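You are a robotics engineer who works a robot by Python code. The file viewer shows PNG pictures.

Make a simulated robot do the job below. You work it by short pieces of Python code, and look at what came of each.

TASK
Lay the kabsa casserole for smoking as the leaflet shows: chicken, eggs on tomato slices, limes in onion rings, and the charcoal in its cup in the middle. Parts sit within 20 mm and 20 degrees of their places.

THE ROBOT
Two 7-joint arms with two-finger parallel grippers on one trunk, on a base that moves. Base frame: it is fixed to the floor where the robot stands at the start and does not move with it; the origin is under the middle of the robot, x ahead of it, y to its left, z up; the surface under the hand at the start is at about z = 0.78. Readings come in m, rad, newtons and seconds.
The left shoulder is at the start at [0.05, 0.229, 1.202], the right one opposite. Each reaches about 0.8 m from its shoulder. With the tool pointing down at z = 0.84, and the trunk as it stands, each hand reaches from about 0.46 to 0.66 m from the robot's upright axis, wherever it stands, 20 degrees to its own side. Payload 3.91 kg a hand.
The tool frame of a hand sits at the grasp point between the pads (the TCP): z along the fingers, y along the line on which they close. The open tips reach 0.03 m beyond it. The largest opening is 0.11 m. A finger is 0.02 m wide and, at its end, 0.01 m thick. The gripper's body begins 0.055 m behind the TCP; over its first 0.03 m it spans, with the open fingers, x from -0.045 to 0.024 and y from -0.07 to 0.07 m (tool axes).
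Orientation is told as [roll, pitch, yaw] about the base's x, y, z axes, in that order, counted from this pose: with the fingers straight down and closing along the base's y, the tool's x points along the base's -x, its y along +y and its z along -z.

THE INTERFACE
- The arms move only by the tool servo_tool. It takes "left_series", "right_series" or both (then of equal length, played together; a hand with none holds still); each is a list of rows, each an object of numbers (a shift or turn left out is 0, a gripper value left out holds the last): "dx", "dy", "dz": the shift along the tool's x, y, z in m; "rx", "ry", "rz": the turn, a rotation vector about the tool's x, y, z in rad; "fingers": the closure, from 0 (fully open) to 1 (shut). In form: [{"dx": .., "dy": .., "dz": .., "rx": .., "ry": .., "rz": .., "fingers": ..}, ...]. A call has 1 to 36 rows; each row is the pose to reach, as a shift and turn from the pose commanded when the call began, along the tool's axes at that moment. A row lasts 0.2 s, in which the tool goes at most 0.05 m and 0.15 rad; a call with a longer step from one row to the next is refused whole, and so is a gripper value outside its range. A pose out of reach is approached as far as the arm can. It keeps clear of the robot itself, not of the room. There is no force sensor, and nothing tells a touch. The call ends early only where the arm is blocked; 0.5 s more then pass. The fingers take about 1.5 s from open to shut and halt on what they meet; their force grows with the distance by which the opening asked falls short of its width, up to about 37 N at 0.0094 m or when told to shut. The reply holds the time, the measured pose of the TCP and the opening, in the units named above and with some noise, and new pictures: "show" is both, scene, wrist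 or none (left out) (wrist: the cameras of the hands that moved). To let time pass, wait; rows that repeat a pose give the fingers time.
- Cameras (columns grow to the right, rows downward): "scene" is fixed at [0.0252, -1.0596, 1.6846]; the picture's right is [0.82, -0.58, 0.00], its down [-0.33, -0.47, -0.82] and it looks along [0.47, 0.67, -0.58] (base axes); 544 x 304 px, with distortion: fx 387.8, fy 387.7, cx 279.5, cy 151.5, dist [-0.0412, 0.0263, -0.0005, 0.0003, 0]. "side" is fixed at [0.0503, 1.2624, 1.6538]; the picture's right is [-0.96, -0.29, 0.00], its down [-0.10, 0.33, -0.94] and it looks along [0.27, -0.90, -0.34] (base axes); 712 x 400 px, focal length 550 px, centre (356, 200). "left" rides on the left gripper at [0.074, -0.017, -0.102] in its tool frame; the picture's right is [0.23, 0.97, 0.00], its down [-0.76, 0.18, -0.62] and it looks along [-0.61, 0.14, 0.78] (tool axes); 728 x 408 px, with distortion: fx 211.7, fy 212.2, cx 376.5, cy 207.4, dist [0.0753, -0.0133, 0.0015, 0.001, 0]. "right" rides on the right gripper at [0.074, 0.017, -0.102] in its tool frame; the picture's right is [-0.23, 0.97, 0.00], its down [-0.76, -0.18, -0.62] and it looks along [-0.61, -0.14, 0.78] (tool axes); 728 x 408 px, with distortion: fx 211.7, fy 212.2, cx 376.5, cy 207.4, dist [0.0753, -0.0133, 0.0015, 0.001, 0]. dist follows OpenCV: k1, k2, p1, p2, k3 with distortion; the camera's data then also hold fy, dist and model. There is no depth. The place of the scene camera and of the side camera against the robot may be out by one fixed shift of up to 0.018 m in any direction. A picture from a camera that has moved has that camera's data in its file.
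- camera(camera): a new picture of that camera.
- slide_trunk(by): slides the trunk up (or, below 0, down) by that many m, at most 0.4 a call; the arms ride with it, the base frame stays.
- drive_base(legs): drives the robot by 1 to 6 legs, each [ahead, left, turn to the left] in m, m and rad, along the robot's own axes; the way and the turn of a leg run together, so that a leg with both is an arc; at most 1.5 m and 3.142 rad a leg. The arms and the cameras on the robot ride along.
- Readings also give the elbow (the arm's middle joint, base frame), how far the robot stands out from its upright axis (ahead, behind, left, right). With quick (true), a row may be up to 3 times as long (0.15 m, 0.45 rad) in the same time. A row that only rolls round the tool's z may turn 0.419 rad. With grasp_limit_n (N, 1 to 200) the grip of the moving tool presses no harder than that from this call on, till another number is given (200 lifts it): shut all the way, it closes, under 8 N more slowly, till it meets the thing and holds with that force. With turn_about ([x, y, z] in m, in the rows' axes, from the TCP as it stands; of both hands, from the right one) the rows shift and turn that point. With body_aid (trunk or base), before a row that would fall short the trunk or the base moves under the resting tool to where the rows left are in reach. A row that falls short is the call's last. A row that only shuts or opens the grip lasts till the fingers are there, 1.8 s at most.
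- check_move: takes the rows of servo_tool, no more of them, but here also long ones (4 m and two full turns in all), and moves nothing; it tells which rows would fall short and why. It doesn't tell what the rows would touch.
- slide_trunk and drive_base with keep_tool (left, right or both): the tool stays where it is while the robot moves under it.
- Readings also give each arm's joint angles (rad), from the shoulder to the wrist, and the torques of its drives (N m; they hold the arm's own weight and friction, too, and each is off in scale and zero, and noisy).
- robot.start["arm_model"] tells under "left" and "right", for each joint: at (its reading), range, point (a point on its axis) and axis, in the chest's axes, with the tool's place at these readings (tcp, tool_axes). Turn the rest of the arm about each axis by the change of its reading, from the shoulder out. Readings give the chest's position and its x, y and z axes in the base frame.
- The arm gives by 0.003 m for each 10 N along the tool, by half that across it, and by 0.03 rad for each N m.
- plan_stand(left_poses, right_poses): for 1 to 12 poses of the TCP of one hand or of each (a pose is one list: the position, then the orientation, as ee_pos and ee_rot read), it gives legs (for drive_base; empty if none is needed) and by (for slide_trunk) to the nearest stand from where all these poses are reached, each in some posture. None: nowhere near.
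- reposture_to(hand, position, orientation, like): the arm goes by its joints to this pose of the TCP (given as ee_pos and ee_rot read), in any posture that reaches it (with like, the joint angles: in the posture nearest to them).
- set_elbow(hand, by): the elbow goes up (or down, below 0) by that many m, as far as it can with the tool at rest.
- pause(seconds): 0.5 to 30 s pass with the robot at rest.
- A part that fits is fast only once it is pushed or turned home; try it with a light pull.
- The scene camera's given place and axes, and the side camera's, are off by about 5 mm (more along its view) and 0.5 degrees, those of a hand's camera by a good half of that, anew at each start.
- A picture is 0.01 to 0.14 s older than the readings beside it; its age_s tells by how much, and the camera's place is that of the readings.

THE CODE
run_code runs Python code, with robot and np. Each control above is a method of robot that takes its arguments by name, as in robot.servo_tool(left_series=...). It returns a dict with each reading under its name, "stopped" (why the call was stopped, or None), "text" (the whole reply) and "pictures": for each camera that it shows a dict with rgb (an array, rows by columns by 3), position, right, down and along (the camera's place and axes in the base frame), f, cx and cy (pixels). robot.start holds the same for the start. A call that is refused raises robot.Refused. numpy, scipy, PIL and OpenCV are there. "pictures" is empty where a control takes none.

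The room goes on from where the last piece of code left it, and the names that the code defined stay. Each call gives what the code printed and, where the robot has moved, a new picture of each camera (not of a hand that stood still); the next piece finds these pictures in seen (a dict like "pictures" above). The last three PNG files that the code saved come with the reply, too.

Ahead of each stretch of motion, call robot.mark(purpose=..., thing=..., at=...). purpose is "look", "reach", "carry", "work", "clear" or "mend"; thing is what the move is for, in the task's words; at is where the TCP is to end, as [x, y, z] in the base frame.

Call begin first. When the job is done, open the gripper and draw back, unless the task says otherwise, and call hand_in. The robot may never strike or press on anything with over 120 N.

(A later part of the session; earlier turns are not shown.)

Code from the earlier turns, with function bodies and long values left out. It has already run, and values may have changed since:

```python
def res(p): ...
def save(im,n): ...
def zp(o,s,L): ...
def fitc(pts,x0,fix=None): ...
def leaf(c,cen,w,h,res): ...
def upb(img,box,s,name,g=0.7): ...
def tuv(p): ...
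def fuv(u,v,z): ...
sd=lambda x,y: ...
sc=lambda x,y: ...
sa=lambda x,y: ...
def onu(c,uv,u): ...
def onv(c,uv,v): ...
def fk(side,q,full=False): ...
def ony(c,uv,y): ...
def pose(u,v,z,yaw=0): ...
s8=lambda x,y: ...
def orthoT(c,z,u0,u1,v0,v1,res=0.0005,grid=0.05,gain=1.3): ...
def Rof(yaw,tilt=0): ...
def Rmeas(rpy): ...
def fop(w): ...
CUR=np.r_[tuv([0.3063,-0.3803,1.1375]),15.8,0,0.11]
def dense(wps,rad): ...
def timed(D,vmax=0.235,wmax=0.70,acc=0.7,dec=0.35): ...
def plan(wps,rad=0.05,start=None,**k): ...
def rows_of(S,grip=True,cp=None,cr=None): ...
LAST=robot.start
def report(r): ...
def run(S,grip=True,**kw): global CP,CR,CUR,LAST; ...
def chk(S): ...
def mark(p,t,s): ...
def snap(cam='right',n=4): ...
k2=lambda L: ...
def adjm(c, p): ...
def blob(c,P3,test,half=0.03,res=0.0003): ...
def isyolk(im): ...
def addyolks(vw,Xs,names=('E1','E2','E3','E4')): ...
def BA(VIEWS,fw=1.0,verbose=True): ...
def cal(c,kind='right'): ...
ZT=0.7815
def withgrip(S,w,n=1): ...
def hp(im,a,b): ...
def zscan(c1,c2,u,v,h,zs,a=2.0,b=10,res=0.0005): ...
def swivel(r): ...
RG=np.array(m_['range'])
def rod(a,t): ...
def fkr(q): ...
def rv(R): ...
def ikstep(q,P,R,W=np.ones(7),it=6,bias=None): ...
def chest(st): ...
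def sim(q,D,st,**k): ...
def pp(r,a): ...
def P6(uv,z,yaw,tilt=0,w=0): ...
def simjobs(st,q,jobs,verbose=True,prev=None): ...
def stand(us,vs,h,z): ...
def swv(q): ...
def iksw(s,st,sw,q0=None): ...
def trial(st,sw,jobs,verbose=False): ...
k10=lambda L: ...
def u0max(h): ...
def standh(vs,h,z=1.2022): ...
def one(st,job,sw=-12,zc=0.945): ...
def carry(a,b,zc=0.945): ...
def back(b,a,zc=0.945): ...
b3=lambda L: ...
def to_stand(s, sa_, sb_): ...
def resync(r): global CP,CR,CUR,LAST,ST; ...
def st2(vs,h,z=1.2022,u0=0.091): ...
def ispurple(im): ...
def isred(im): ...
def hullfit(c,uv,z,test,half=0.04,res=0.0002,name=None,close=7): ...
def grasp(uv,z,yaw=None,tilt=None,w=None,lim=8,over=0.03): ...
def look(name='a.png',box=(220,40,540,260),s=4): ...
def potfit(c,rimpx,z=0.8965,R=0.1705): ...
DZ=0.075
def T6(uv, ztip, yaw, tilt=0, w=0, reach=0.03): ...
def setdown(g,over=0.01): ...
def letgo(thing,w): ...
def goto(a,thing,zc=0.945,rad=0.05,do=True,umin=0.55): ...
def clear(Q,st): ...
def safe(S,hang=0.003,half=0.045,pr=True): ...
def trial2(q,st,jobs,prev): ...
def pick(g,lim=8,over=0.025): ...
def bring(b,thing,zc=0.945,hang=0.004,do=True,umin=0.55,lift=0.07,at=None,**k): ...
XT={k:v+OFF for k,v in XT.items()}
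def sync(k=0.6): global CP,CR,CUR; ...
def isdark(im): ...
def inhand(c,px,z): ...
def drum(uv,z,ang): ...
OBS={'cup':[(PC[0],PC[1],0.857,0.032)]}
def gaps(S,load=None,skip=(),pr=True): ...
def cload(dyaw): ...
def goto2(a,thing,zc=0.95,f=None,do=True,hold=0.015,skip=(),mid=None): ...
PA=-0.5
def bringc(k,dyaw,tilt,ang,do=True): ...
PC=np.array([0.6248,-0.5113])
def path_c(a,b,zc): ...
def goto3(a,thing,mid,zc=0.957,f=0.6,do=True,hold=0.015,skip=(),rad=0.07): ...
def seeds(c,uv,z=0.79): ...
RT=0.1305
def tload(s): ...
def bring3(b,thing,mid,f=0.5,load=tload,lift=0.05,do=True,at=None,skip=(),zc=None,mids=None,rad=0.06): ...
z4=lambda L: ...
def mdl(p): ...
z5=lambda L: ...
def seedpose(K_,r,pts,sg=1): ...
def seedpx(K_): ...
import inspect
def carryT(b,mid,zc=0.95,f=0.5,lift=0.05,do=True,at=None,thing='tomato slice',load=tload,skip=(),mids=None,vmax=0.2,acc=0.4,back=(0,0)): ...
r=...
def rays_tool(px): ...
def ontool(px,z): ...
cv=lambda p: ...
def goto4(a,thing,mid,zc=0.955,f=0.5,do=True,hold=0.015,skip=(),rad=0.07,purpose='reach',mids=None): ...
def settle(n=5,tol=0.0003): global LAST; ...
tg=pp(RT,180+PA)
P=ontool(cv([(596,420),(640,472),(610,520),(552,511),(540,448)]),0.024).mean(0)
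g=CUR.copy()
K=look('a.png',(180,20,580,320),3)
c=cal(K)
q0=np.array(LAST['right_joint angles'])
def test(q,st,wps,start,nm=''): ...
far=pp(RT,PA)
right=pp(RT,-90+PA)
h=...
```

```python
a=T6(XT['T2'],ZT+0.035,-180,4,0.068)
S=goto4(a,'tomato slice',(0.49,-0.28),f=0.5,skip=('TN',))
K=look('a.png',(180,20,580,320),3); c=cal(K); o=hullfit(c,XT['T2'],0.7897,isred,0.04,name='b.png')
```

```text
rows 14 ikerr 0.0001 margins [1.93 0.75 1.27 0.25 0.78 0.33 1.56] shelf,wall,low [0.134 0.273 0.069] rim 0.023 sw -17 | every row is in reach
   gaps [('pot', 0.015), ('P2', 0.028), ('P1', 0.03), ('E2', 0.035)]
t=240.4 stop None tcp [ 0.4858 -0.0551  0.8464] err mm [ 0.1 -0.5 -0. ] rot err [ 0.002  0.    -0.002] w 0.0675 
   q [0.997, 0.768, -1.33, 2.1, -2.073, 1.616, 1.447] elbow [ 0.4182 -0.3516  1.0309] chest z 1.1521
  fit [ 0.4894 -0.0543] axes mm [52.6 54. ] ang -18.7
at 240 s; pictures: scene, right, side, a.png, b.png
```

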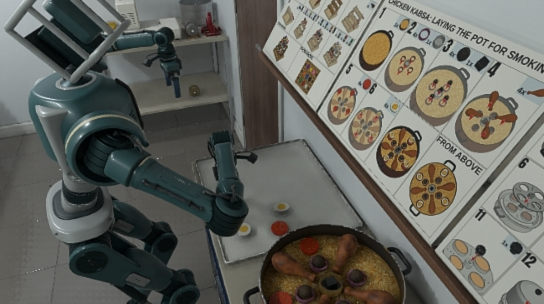

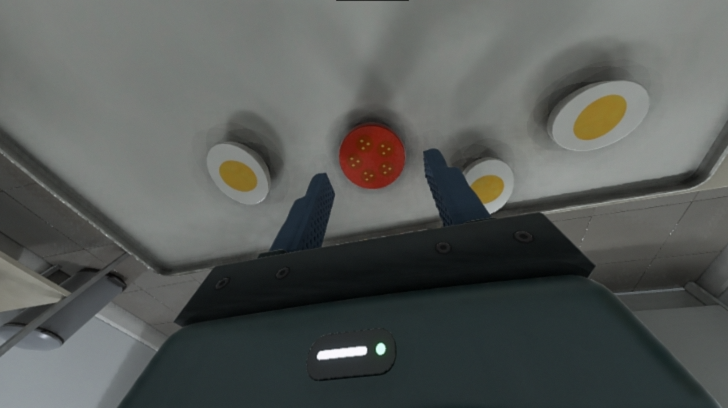

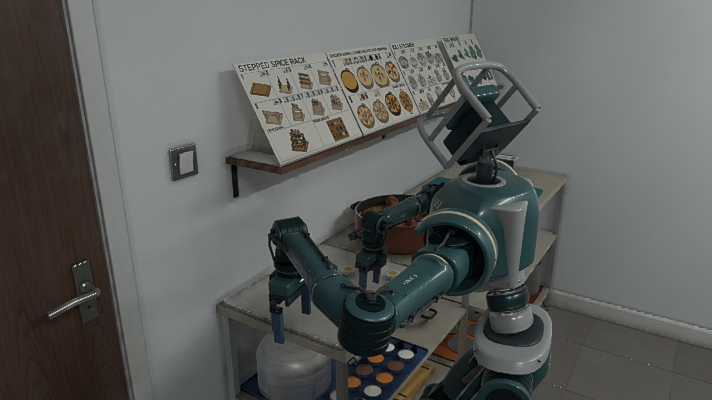

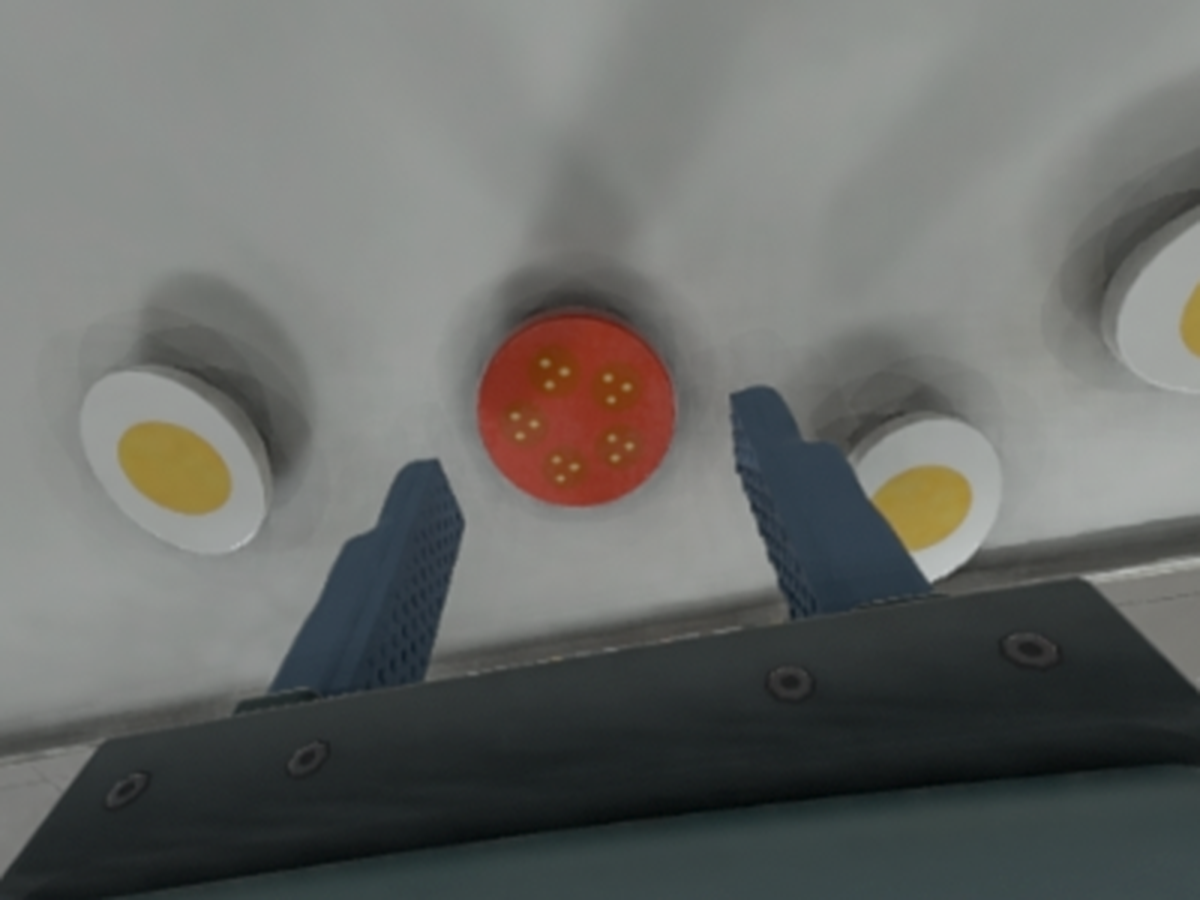

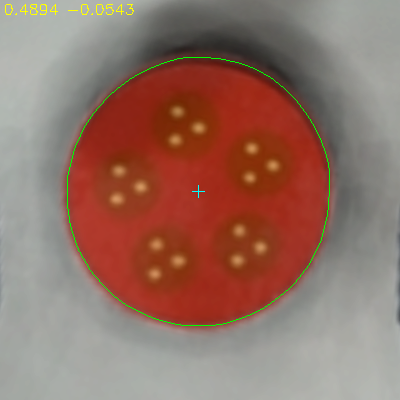

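```python
cE=c
ims=[]
for k in ('E1','E2','E4'):
    u,v=XT[k][:2]; ims.append(np.clip(orthoT(c,0.800,u-.04,u+.04,v-.04,v+.04,0.0002,0,1.0)*1.2,0,255).astype(np.uint8))
save(np.hstack(ims),'c.png')
sync(0.8)
g=T6((0.4884,-0.0537),ZT+0.0028,-180,4,0.066); print(g)
h=g.copy(); h[2]+=0.02; h[5]=0.068
mark('reach','tomato slice',g); run(withgrip(plan([h,g],0.012,dec=0.2),0),grasp_limit_n=2.4)
r=robot.pause(seconds=1.2); LAST=r; print(r['clock'],r['right_width'])
settle()
K=look('a.png',(280,100,480,250),6)
```

```text
Traceback (most recent call last):
  File "code99", line 5, in <module>
    save(np.hstack(ims),'c.png')
         ~~~~~~~~~^^^^^
ValueError: all the input array dimensions except for the concatenation axis must match exactly, but along dimension 0, the array at index 0 has size 401 and the array at index 1 has size 400
at 240 s; pictures: none, as the robot has not moved
```

```python
save(np.hstack([im[:400,:400] for im in ims]),'c.png')
sync(0.8)
g=T6((0.4884,-0.0537),ZT+0.0028,-180,4,0.066); print(g)
h=g.copy(); h[2]+=0.02; h[5]=0.068; g[5]=0.068
mark('reach','tomato slice',g); run(withgrip(plan([h,g],0.012,dec=0.2),0),grasp_limit_n=2.4)
r=robot.pause(seconds=1.2); LAST=r; print(r['clock'],r['right_width'])
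settle()
K=look('a.png',(280,100,480,250),6)
```

```text
[   0.4863   -0.0537    0.8142 -180.        4.        0.066 ]
t=242.8 stop None tcp [ 0.4866 -0.0545  0.8157] err mm [ 0.3 -0.8  1.5] rot err [ 0.002  0.    -0.002] w 0.0522 
   q [0.946, 0.754, -1.363, 2.044, -2.14, 1.553, 1.424] elbow [ 0.4117 -0.3476  1.0159] chest z 1.1521
244.0 0.0477
  t 244.5 w 0.0477 z 0.8157
at 245 s; pictures: scene, right, side, c.png, a.png
```

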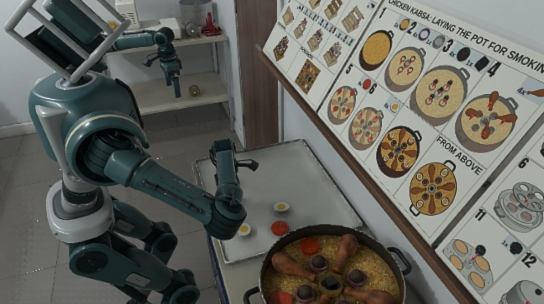

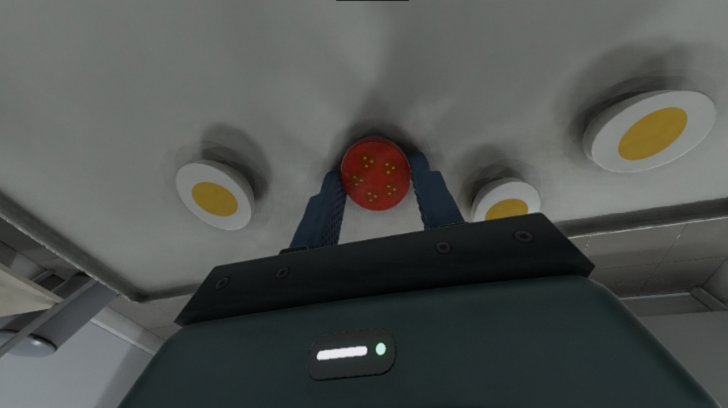

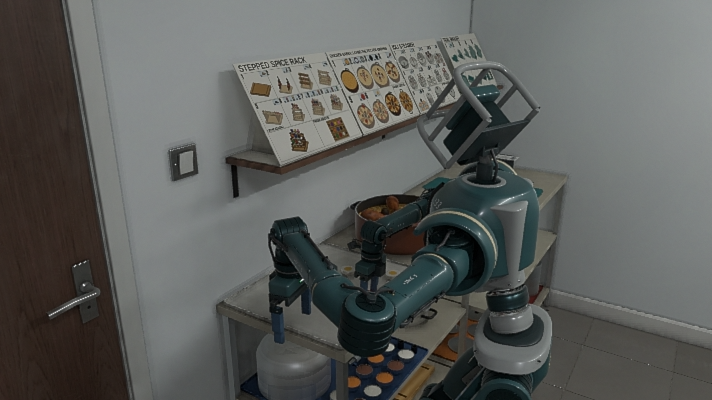

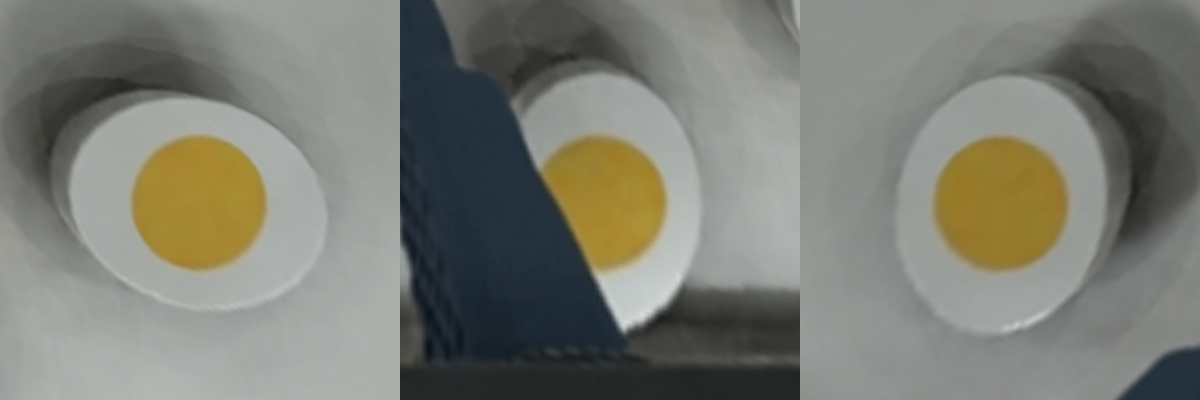

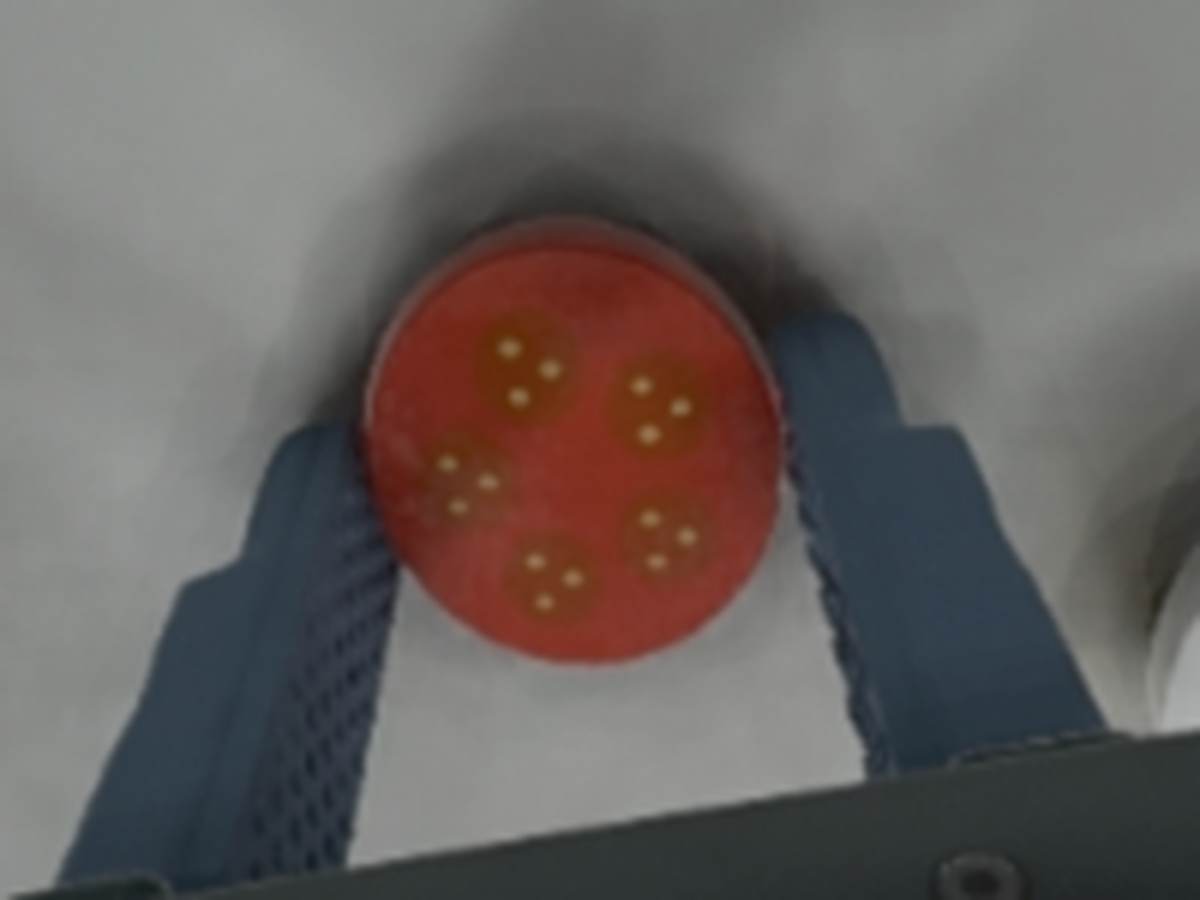

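```python
d=CUR.copy(); d[2]=0.8120; mark('reach','tomato slice',d); run([d,d],grasp_limit_n=2.1)
zpick=tuv(LAST['right_ee_pos'])[2]; w0=LAST['right_width']
gF=T6(far,zpick-0.03+DZ+0.001,-180,7,0); print(gF)
mark('carry','tomato slice',gF)
l=CUR.copy(); l[2]+=0.033; run(plan([l],acc=0.3,dec=0.5))
K=look('a.png',(280,100,480,250),6)
```

```text
t=245.0 stop None tcp [ 0.4866 -0.0545  0.8155] err mm [ 0.3 -0.8  3.5] rot err [-0.    -0.    -0.001] w 0.0478 
   q [0.946, 0.754, -1.365, 2.044, -2.142, 1.553, 1.424] elbow [ 0.4117 -0.3476  1.0159] chest z 1.1523
[   0.7516   -0.5124    0.8913 -180.        7.        0.    ]
t=246.0 stop None tcp [ 0.4872 -0.054   0.8451] err mm [ 0.9 -0.3  0.1] rot err [ 0.003 -0.    -0.002] w 0.0477 
   q [0.99, 0.766, -1.323, 2.094, -2.077, 1.616, 1.44] elbow [ 0.4195 -0.3512  1.0281] chest z 1.1521
at 246 s; pictures: scene, right, side, a.png
```

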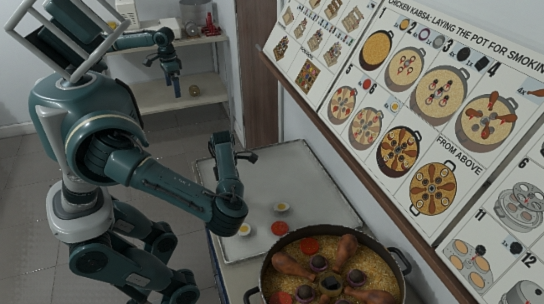

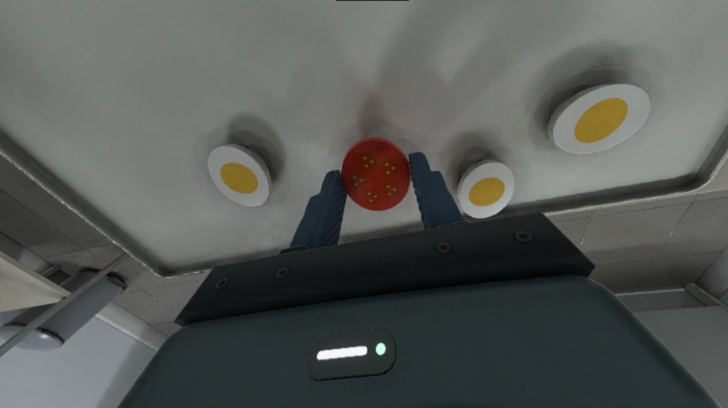

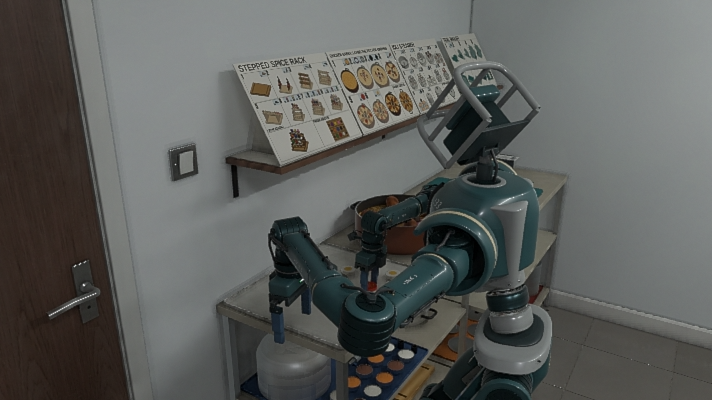

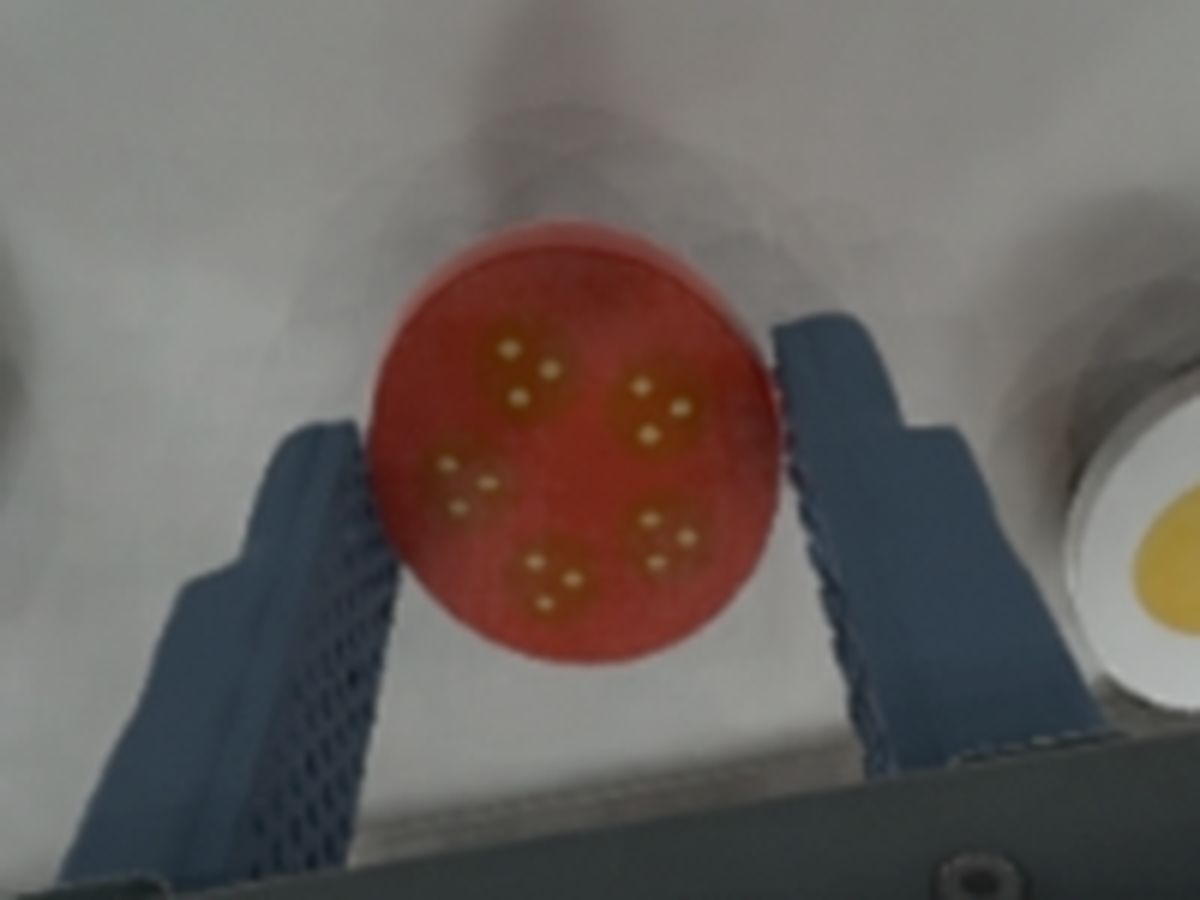

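```python
w1=CUR.copy(); w1[2]+=0.03; m=P6((0.555,-0.15),0.93,-180,5,0)
S=plan([w1,m],0.03,acc=0.4,dec=0.35,vmax=0.2); ok=safe(S); assert ok; run(S)
assert LAST['right_width']>0.046
h=np.radians(ST[2]); du,dv=-0.003,-0.10
r=robot.drive_base(legs=[[du*np.cos(h)+dv*np.sin(h),-du*np.sin(h)+dv*np.cos(h),0]]); print(r['stopped'],r['clock'],r['right_width'],r['robot x, y, heading']); resync(r)
K=look('a.png',(180,20,580,320),3)
```

```text
rows 7 ikerr 0.0002 margins [1.83 1.17 1.25 0.38 0.8  0.33 1.55] shelf,wall,low [0.103 0.22  0.072] rim 1.000 sw -12 | every row is in reach
t=247.8 stop None tcp [ 0.5566 -0.1487  0.9297] err mm [ 1.6  1.3 -0.3] rot err [-0.001  0.003 -0.004] w 0.0477 
   q [1.145, 1.014, -1.168, 2.012, -1.834, 1.66, 1.114] elbow [ 0.3897 -0.4066  1.0858] chest z 1.1536
None 249.4 0.0477 [0.0694, -0.0963, -0.099]
CUR [   0.5544   -0.2486    0.9311 -180.2292    5.        0.    ] stand [ 0.0917 -0.0733 10.1875  1.1532]
at 249 s; pictures: scene, right, left, side, a.png
```

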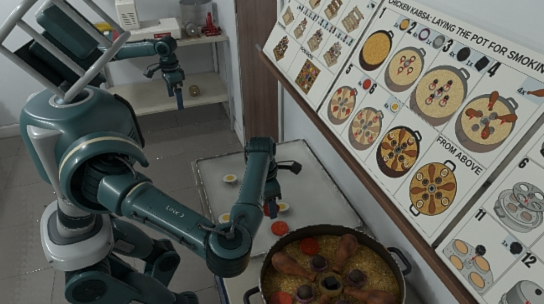

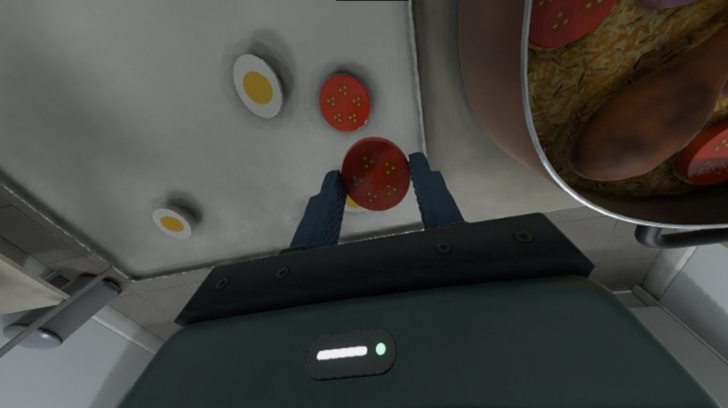

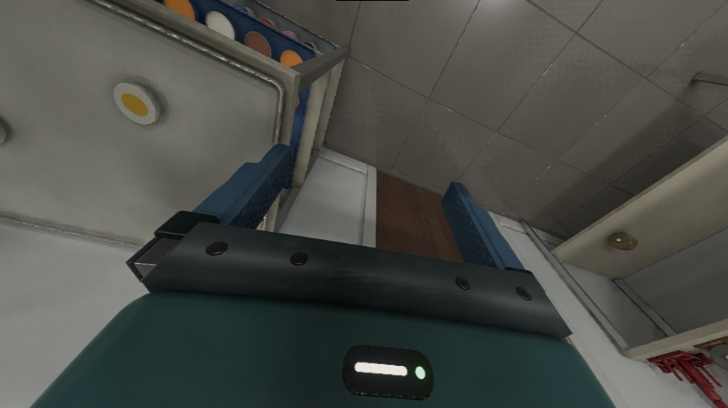

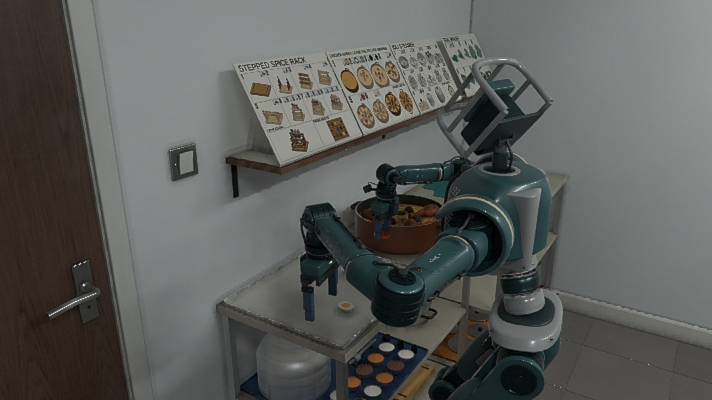

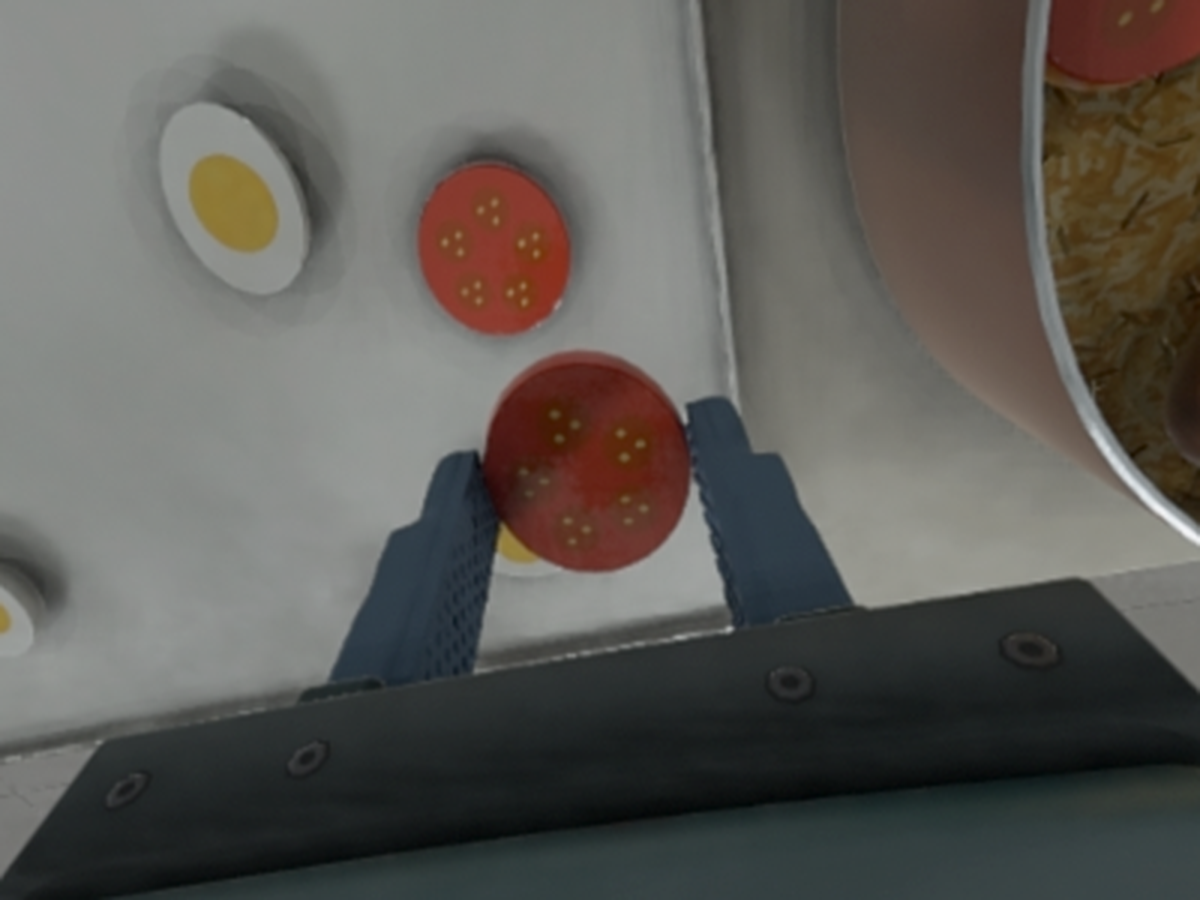

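```python
c=cal(K); o=hullfit(c,XT['T1'],0.7897,isred,0.04,name='b.png'); print(XT['T1']); o=hullfit(c,XT['E3'],0.800,isyolk,0.04,name='c.png'); print(XT['E3']); cE3=c
P=ontool(cv([(563,426),(629,444),(633,510),(575,531),(531,481)]),0.026).mean(0); print(P)
b=gF.copy(); b[2]=0.915; w1=P6((0.59,-0.30),0.953,-180,7); w2=gF.copy(); w2[2]=0.953
S=plan([w1,w2,b],[0.04,0.02],acc=0.4,dec=0.3,vmax=0.2); ok=safe(S,0.004); gp=gaps(S,tload); print(S.round(3))
```

```text
fit [ 0.5925 -0.223 ] axes mm [52.4 53. ] ang -80.3
[ 0.5912 -0.2252  0.7897]
  fit [ 0.6249 -0.1475] axes mm [26.2 26.3] ang -88.9
[ 0.6264 -0.1492  0.8001]
[-0.0005  0.0003  0.026 ]
rows 12 ikerr 0.0002 margins [1.61 1.25 1.4  0.51 0.99 0.35 1.9 ] shelf,wall,low [0.018 0.027 0.098] rim 0.020 sw -17 | every row is in reach
   gaps [('pot', 0.009), ('P3', 0.013), ('lime0', 0.02), ('P4', 0.038)]
[[   0.559   -0.256    0.934 -180.198    5.275    0.   ]
 [   0.573   -0.275    0.942 -180.114    6.007    0.   ]
 [   0.594   -0.305    0.951 -180.026    6.777    0.   ]
 [   0.617   -0.336    0.953 -180.       7.       0.   ]
 [   0.641   -0.367    0.953 -180.       7.       0.   ]
 [   0.665   -0.399    0.953 -180.       7.       0.   ]
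 [   0.689   -0.43     0.953 -180.       7.       0.   ]
 [   0.713   -0.461    0.953 -180.       7.       0.   ]
 [   0.736   -0.492    0.953 -180.       7.       0.   ]
 [   0.751   -0.512    0.94  -180.       7.       0.   ]
 [   0.752   -0.512    0.922 -180.       7.       0.   ]
 [   0.752   -0.512    0.915 -180.       7.       0.   ]]
at 249 s; pictures: scene, side, b.png, c.png
```

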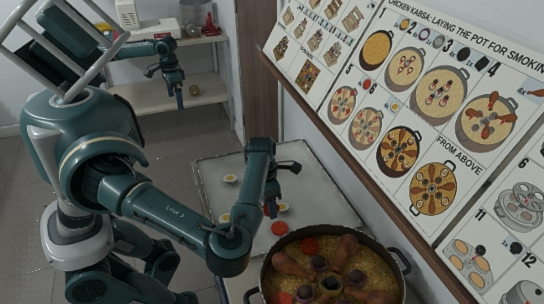

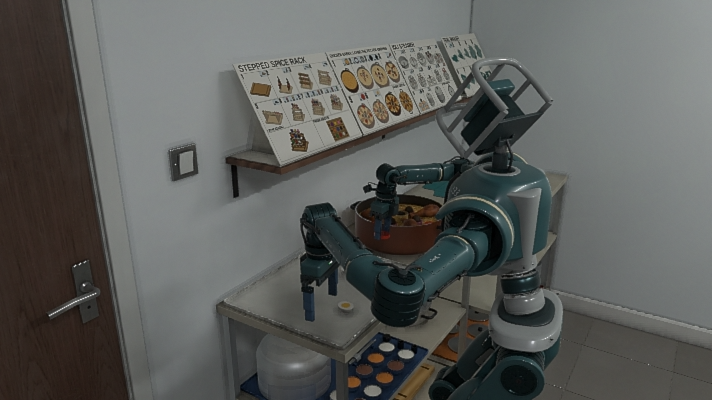

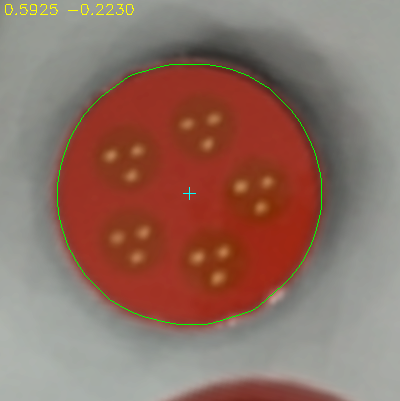

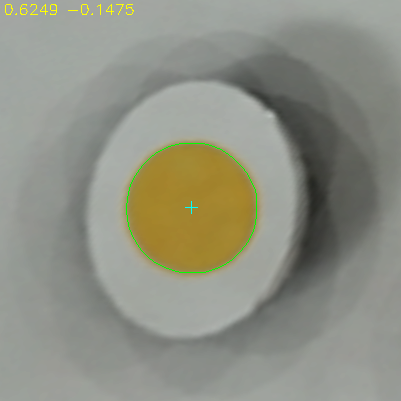

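```python
assert ok and gp>0.004; mark('carry','tomato slice',gF); run(S); K=look('a.png',(180,20,580,320),3)
```

```text
t=252.4 stop None tcp [ 0.7517 -0.5145  0.9141] err mm [ 0.  -2.  -0.9] rot err [ 0.001  0.004 -0.003] w 0.0477 
   q [1.311, 0.841, -1.107, 0.613, -1.878, 1.464, -0.091] elbow [ 0.4324 -0.4661  1.1026] chest z 1.1544
at 252 s; pictures: scene, right, side, a.png
```

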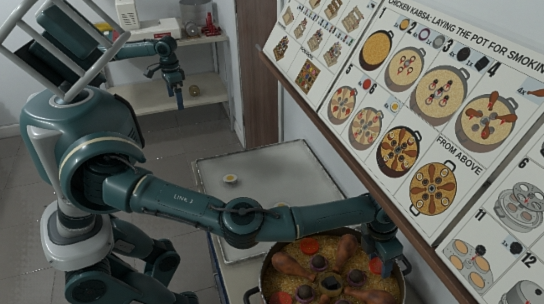

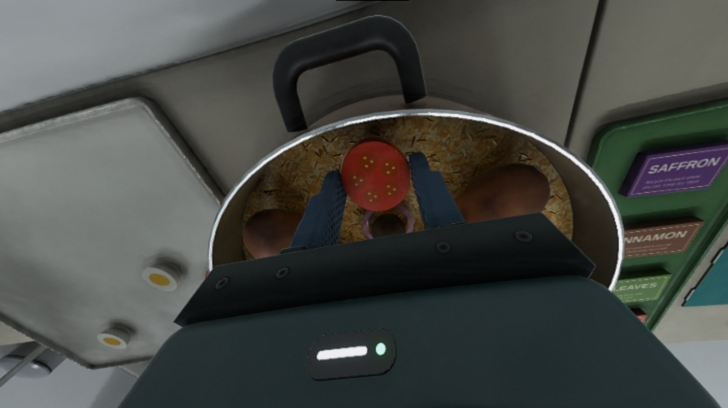

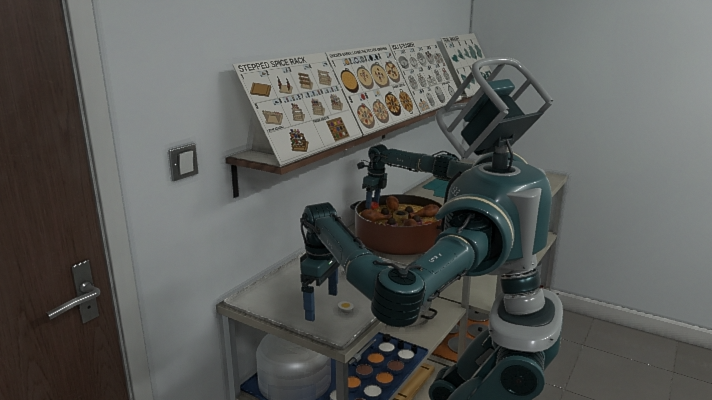

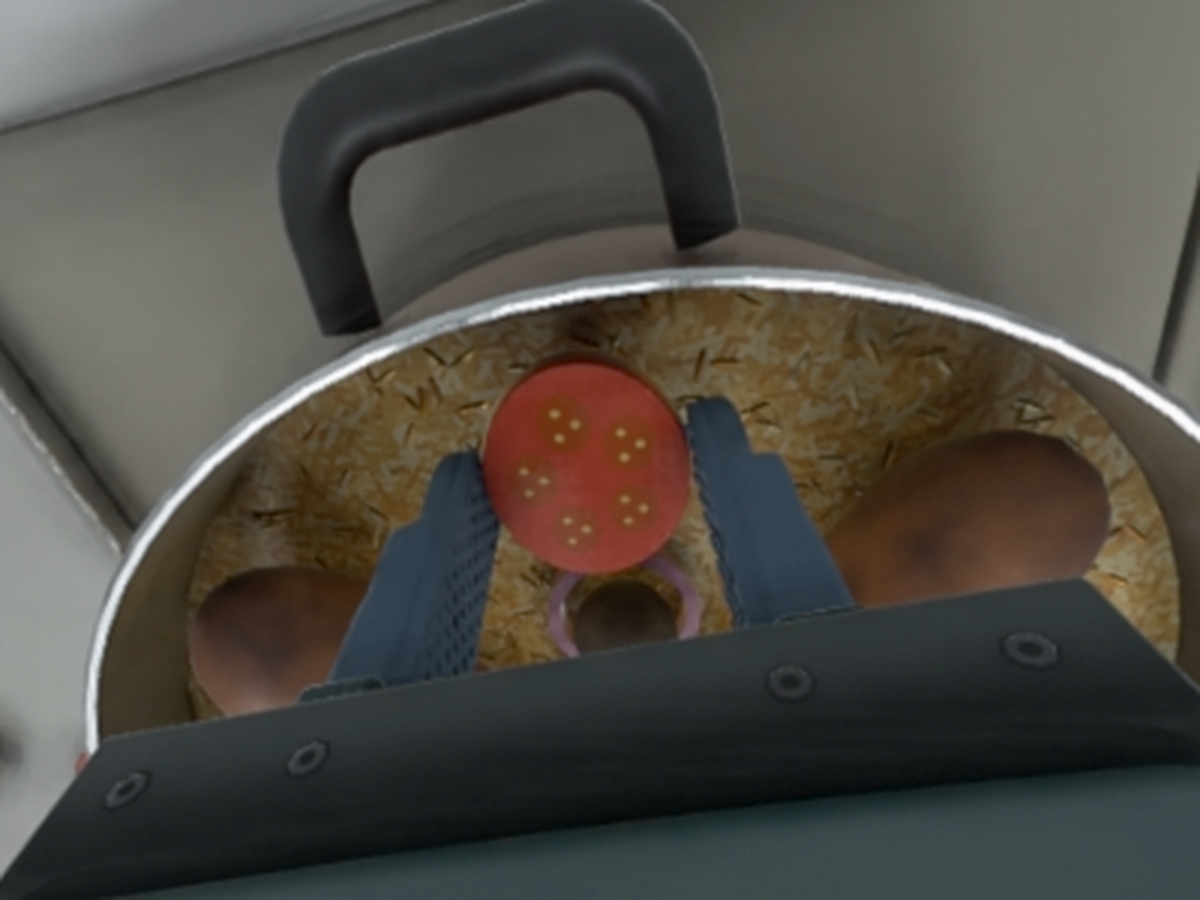

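```python
c=cal(K)
pc=potfit(c,cv([(92,700),(115,595),(185,490),(300,392),(450,322),(600,287),(750,277),(900,293),(1050,343),(1190,432)]))
sl=tuv(np.array(LAST['right_ee_pos'])+Rmeas(LAST['right_ee_rot'])@P); print('slice',sl,'rel',sl[:2]-pc)
d=(far-PC)-(sl[:2]-pc); print(d); assert np.abs(d).max()<0.006
sync(0.6); g=CUR.copy(); g[:2]+=d*0.8; g[2]=0.891
setdown(g); letgo('tomato slice',0.066); K=look('a.png',(180,20,580,320),3)
c=cal(K); o=hullfit(c,far,0.8645,isred,0.04,name='b.png'); print(far)
```

```text
pot [ 0.6225 -0.5111] [-0.2 -0.1 -0.5  0.1  0.3  0.2  0.4  0.4 -0.3 -0.8]
slice [ 0.7543 -0.5148  0.8882] rel [ 0.1318 -0.0037]
[-0.0013  0.0026]
t=253.7 stop None tcp [ 0.7515 -0.5106  0.8924] err mm [0.9 1.  1.4] rot err [ 0.001  0.004 -0.003] w 0.0477 
   q [1.269, 0.831, -1.107, 0.606, -1.869, 1.419, -0.089] elbow [ 0.4343 -0.4647  1.0957] chest z 1.1544
t=254.2 stop None tcp [ 0.7515 -0.5106  0.8923] err mm [0.9 1.  1.3] rot err [ 0.001  0.004 -0.003] w 0.0659 
   q [1.269, 0.831, -1.107, 0.604, -1.869, 1.419, -0.089] elbow [ 0.4343 -0.4647  1.0957] chest z 1.1544
  fit [ 0.7545 -0.513 ] axes mm [50.2 53.6] ang -1.9
[ 0.7553 -0.5124]
at 254 s; pictures: scene, right, side, a.png, b.png
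```

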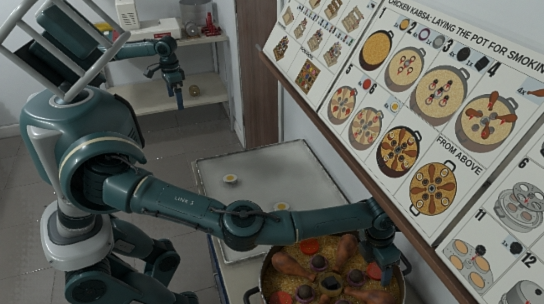

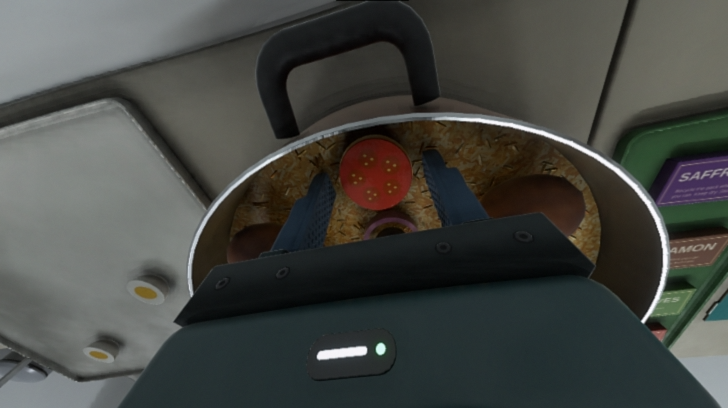

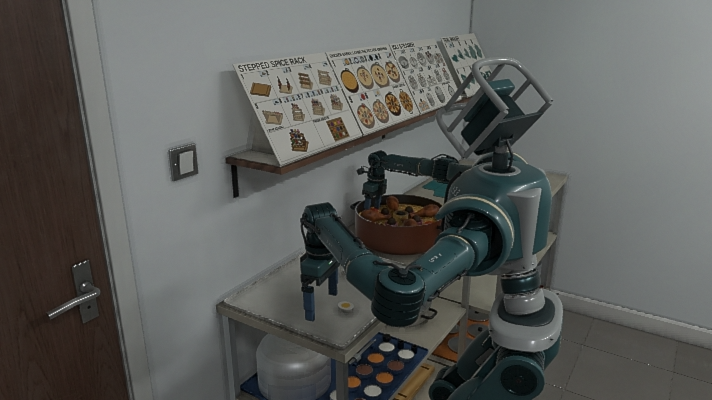

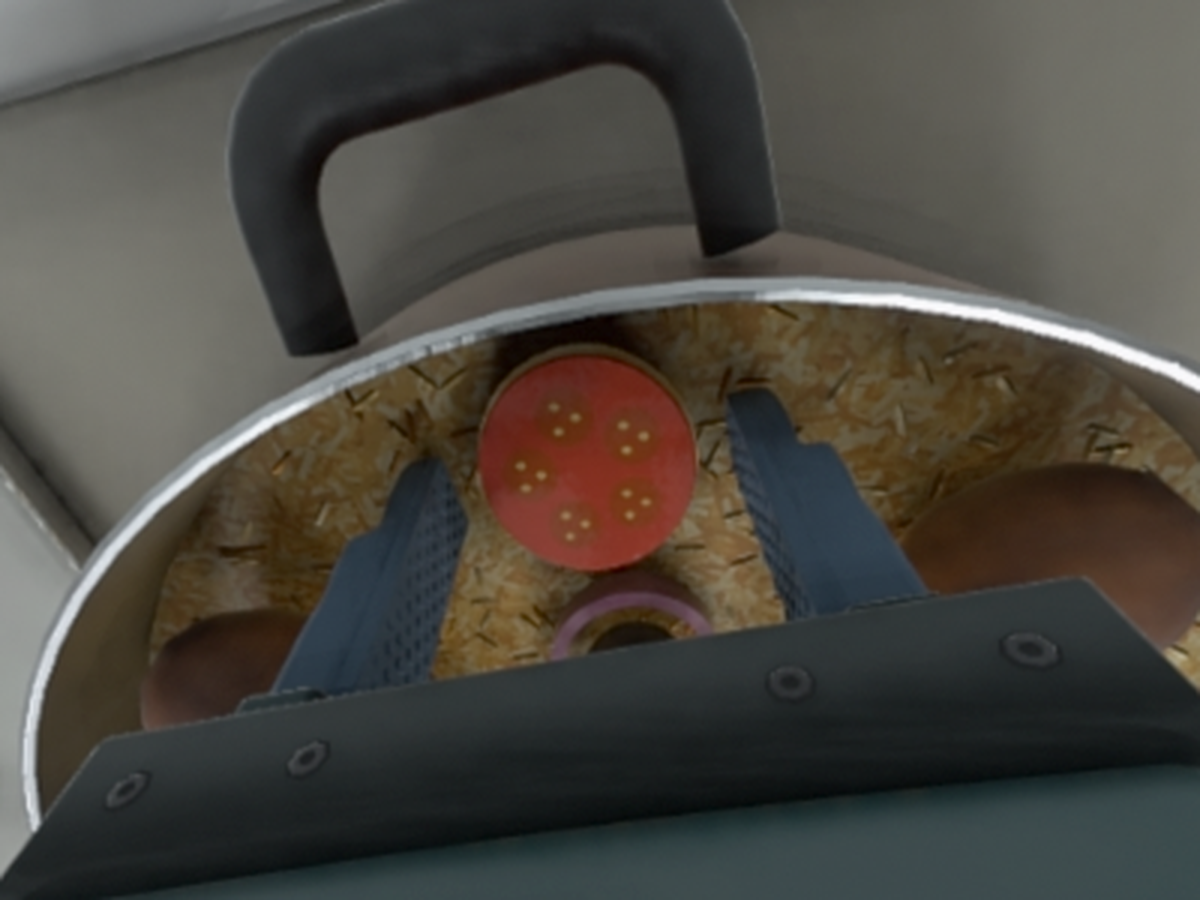

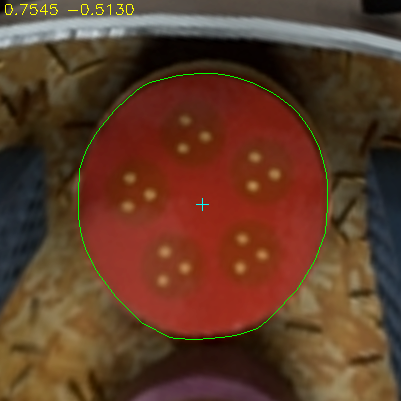

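```python
OBS['TF']=[(0.7545+.02*np.cos(a),-0.513+.02*np.sin(a),0.858,0.007) for a in np.arange(0,6.28,.785)]
XT['T1']=np.array([0.5925,-0.223,0.7897])
a=T6(XT['T1'],ZT+0.035,-115,0,0.068)
S=goto4(a,'tomato slice',(0.607,-0.26),zc=0.952,f=0.85,skip=('TF',),rad=0.05,do=False); print(S.round(3))
```

```text
rows 13 ikerr 0.0001 margins [1.62 1.23 1.29 0.59 0.96 0.31 2.87] shelf,wall,low [0.018 0.028 0.069] rim 0.025 sw -11 | every row is in reach
   gaps [('P3', 0.015), ('pot', 0.021), ('P4', 0.025), ('lime0', 0.038)]
[[   0.751   -0.512    0.906 -180.       7.       0.066]
 [   0.748   -0.507    0.944 -179.048    6.898    0.066]
 [   0.729   -0.473    0.952 -171.546    6.09     0.068]
 [   0.709   -0.438    0.952 -163.872    5.263    0.068]
 [   0.689   -0.403    0.952 -156.198    4.437    0.068]
 [   0.669   -0.368    0.952 -148.524    3.61     0.068]
 [   0.649   -0.333    0.952 -140.85     2.784    0.068]
 [   0.629   -0.298    0.952 -133.176    1.957    0.068]
 [   0.61    -0.264    0.94  -125.502    1.131    0.068]
 [   0.599   -0.24     0.906 -119.477    0.482    0.068]
 [   0.594   -0.228    0.875 -116.241    0.134    0.068]
 [   0.593   -0.223    0.854 -115.114    0.012    0.068]
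 [   0.592   -0.223    0.846 -115.       0.       0.068]]
at 254 s; pictures: scene, side
```

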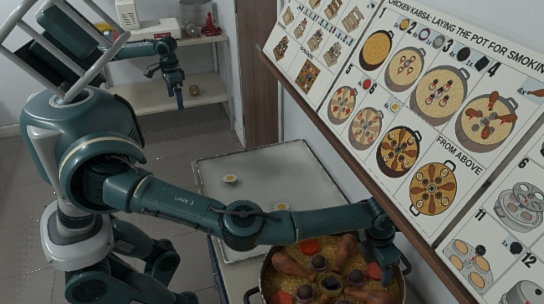

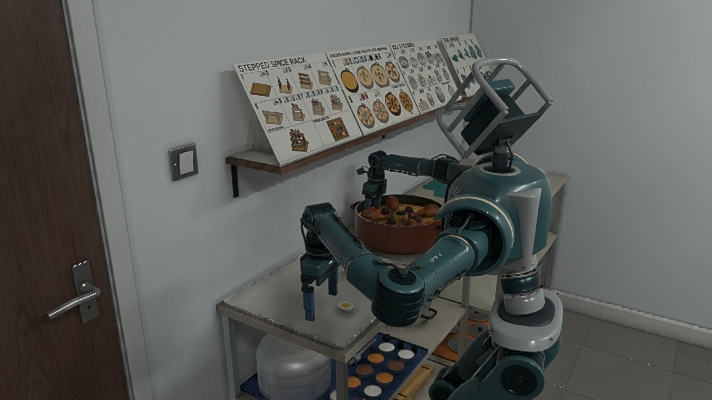

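```python
S=goto4(a,'tomato slice',(0.607,-0.26),zc=0.952,f=0.85,skip=('TF',),rad=0.05)
K=look('a.png',(180,20,580,320),3); c=cal(K); o=hullfit(c,XT['T1'],0.7897,isred,0.04,name='b.png')
```

```text
rows 13 ikerr 0.0001 margins [1.62 1.23 1.29 0.59 0.96 0.31 2.87] shelf,wall,low [0.018 0.028 0.069] rim 0.025 sw -11 | every row is in reach
   gaps [('P3', 0.015), ('pot', 0.021), ('P4', 0.025), ('lime0', 0.038)]
t=257.3 stop None tcp [ 0.5907 -0.224   0.8467] err mm [-1.8 -1.   0.2] rot err [-0.005  0.005  0.004] w 0.0681 
   q [1.096, 0.834, -1.292, 1.707, -1.892, 1.538, -0.124] elbow [ 0.4188 -0.4674  1.0541] chest z 1.1529
  fit [ 0.5937 -0.2227] axes mm [52.9 53.9] ang 59.8
at 257 s; pictures: scene, right, side, a.png, b.png
```

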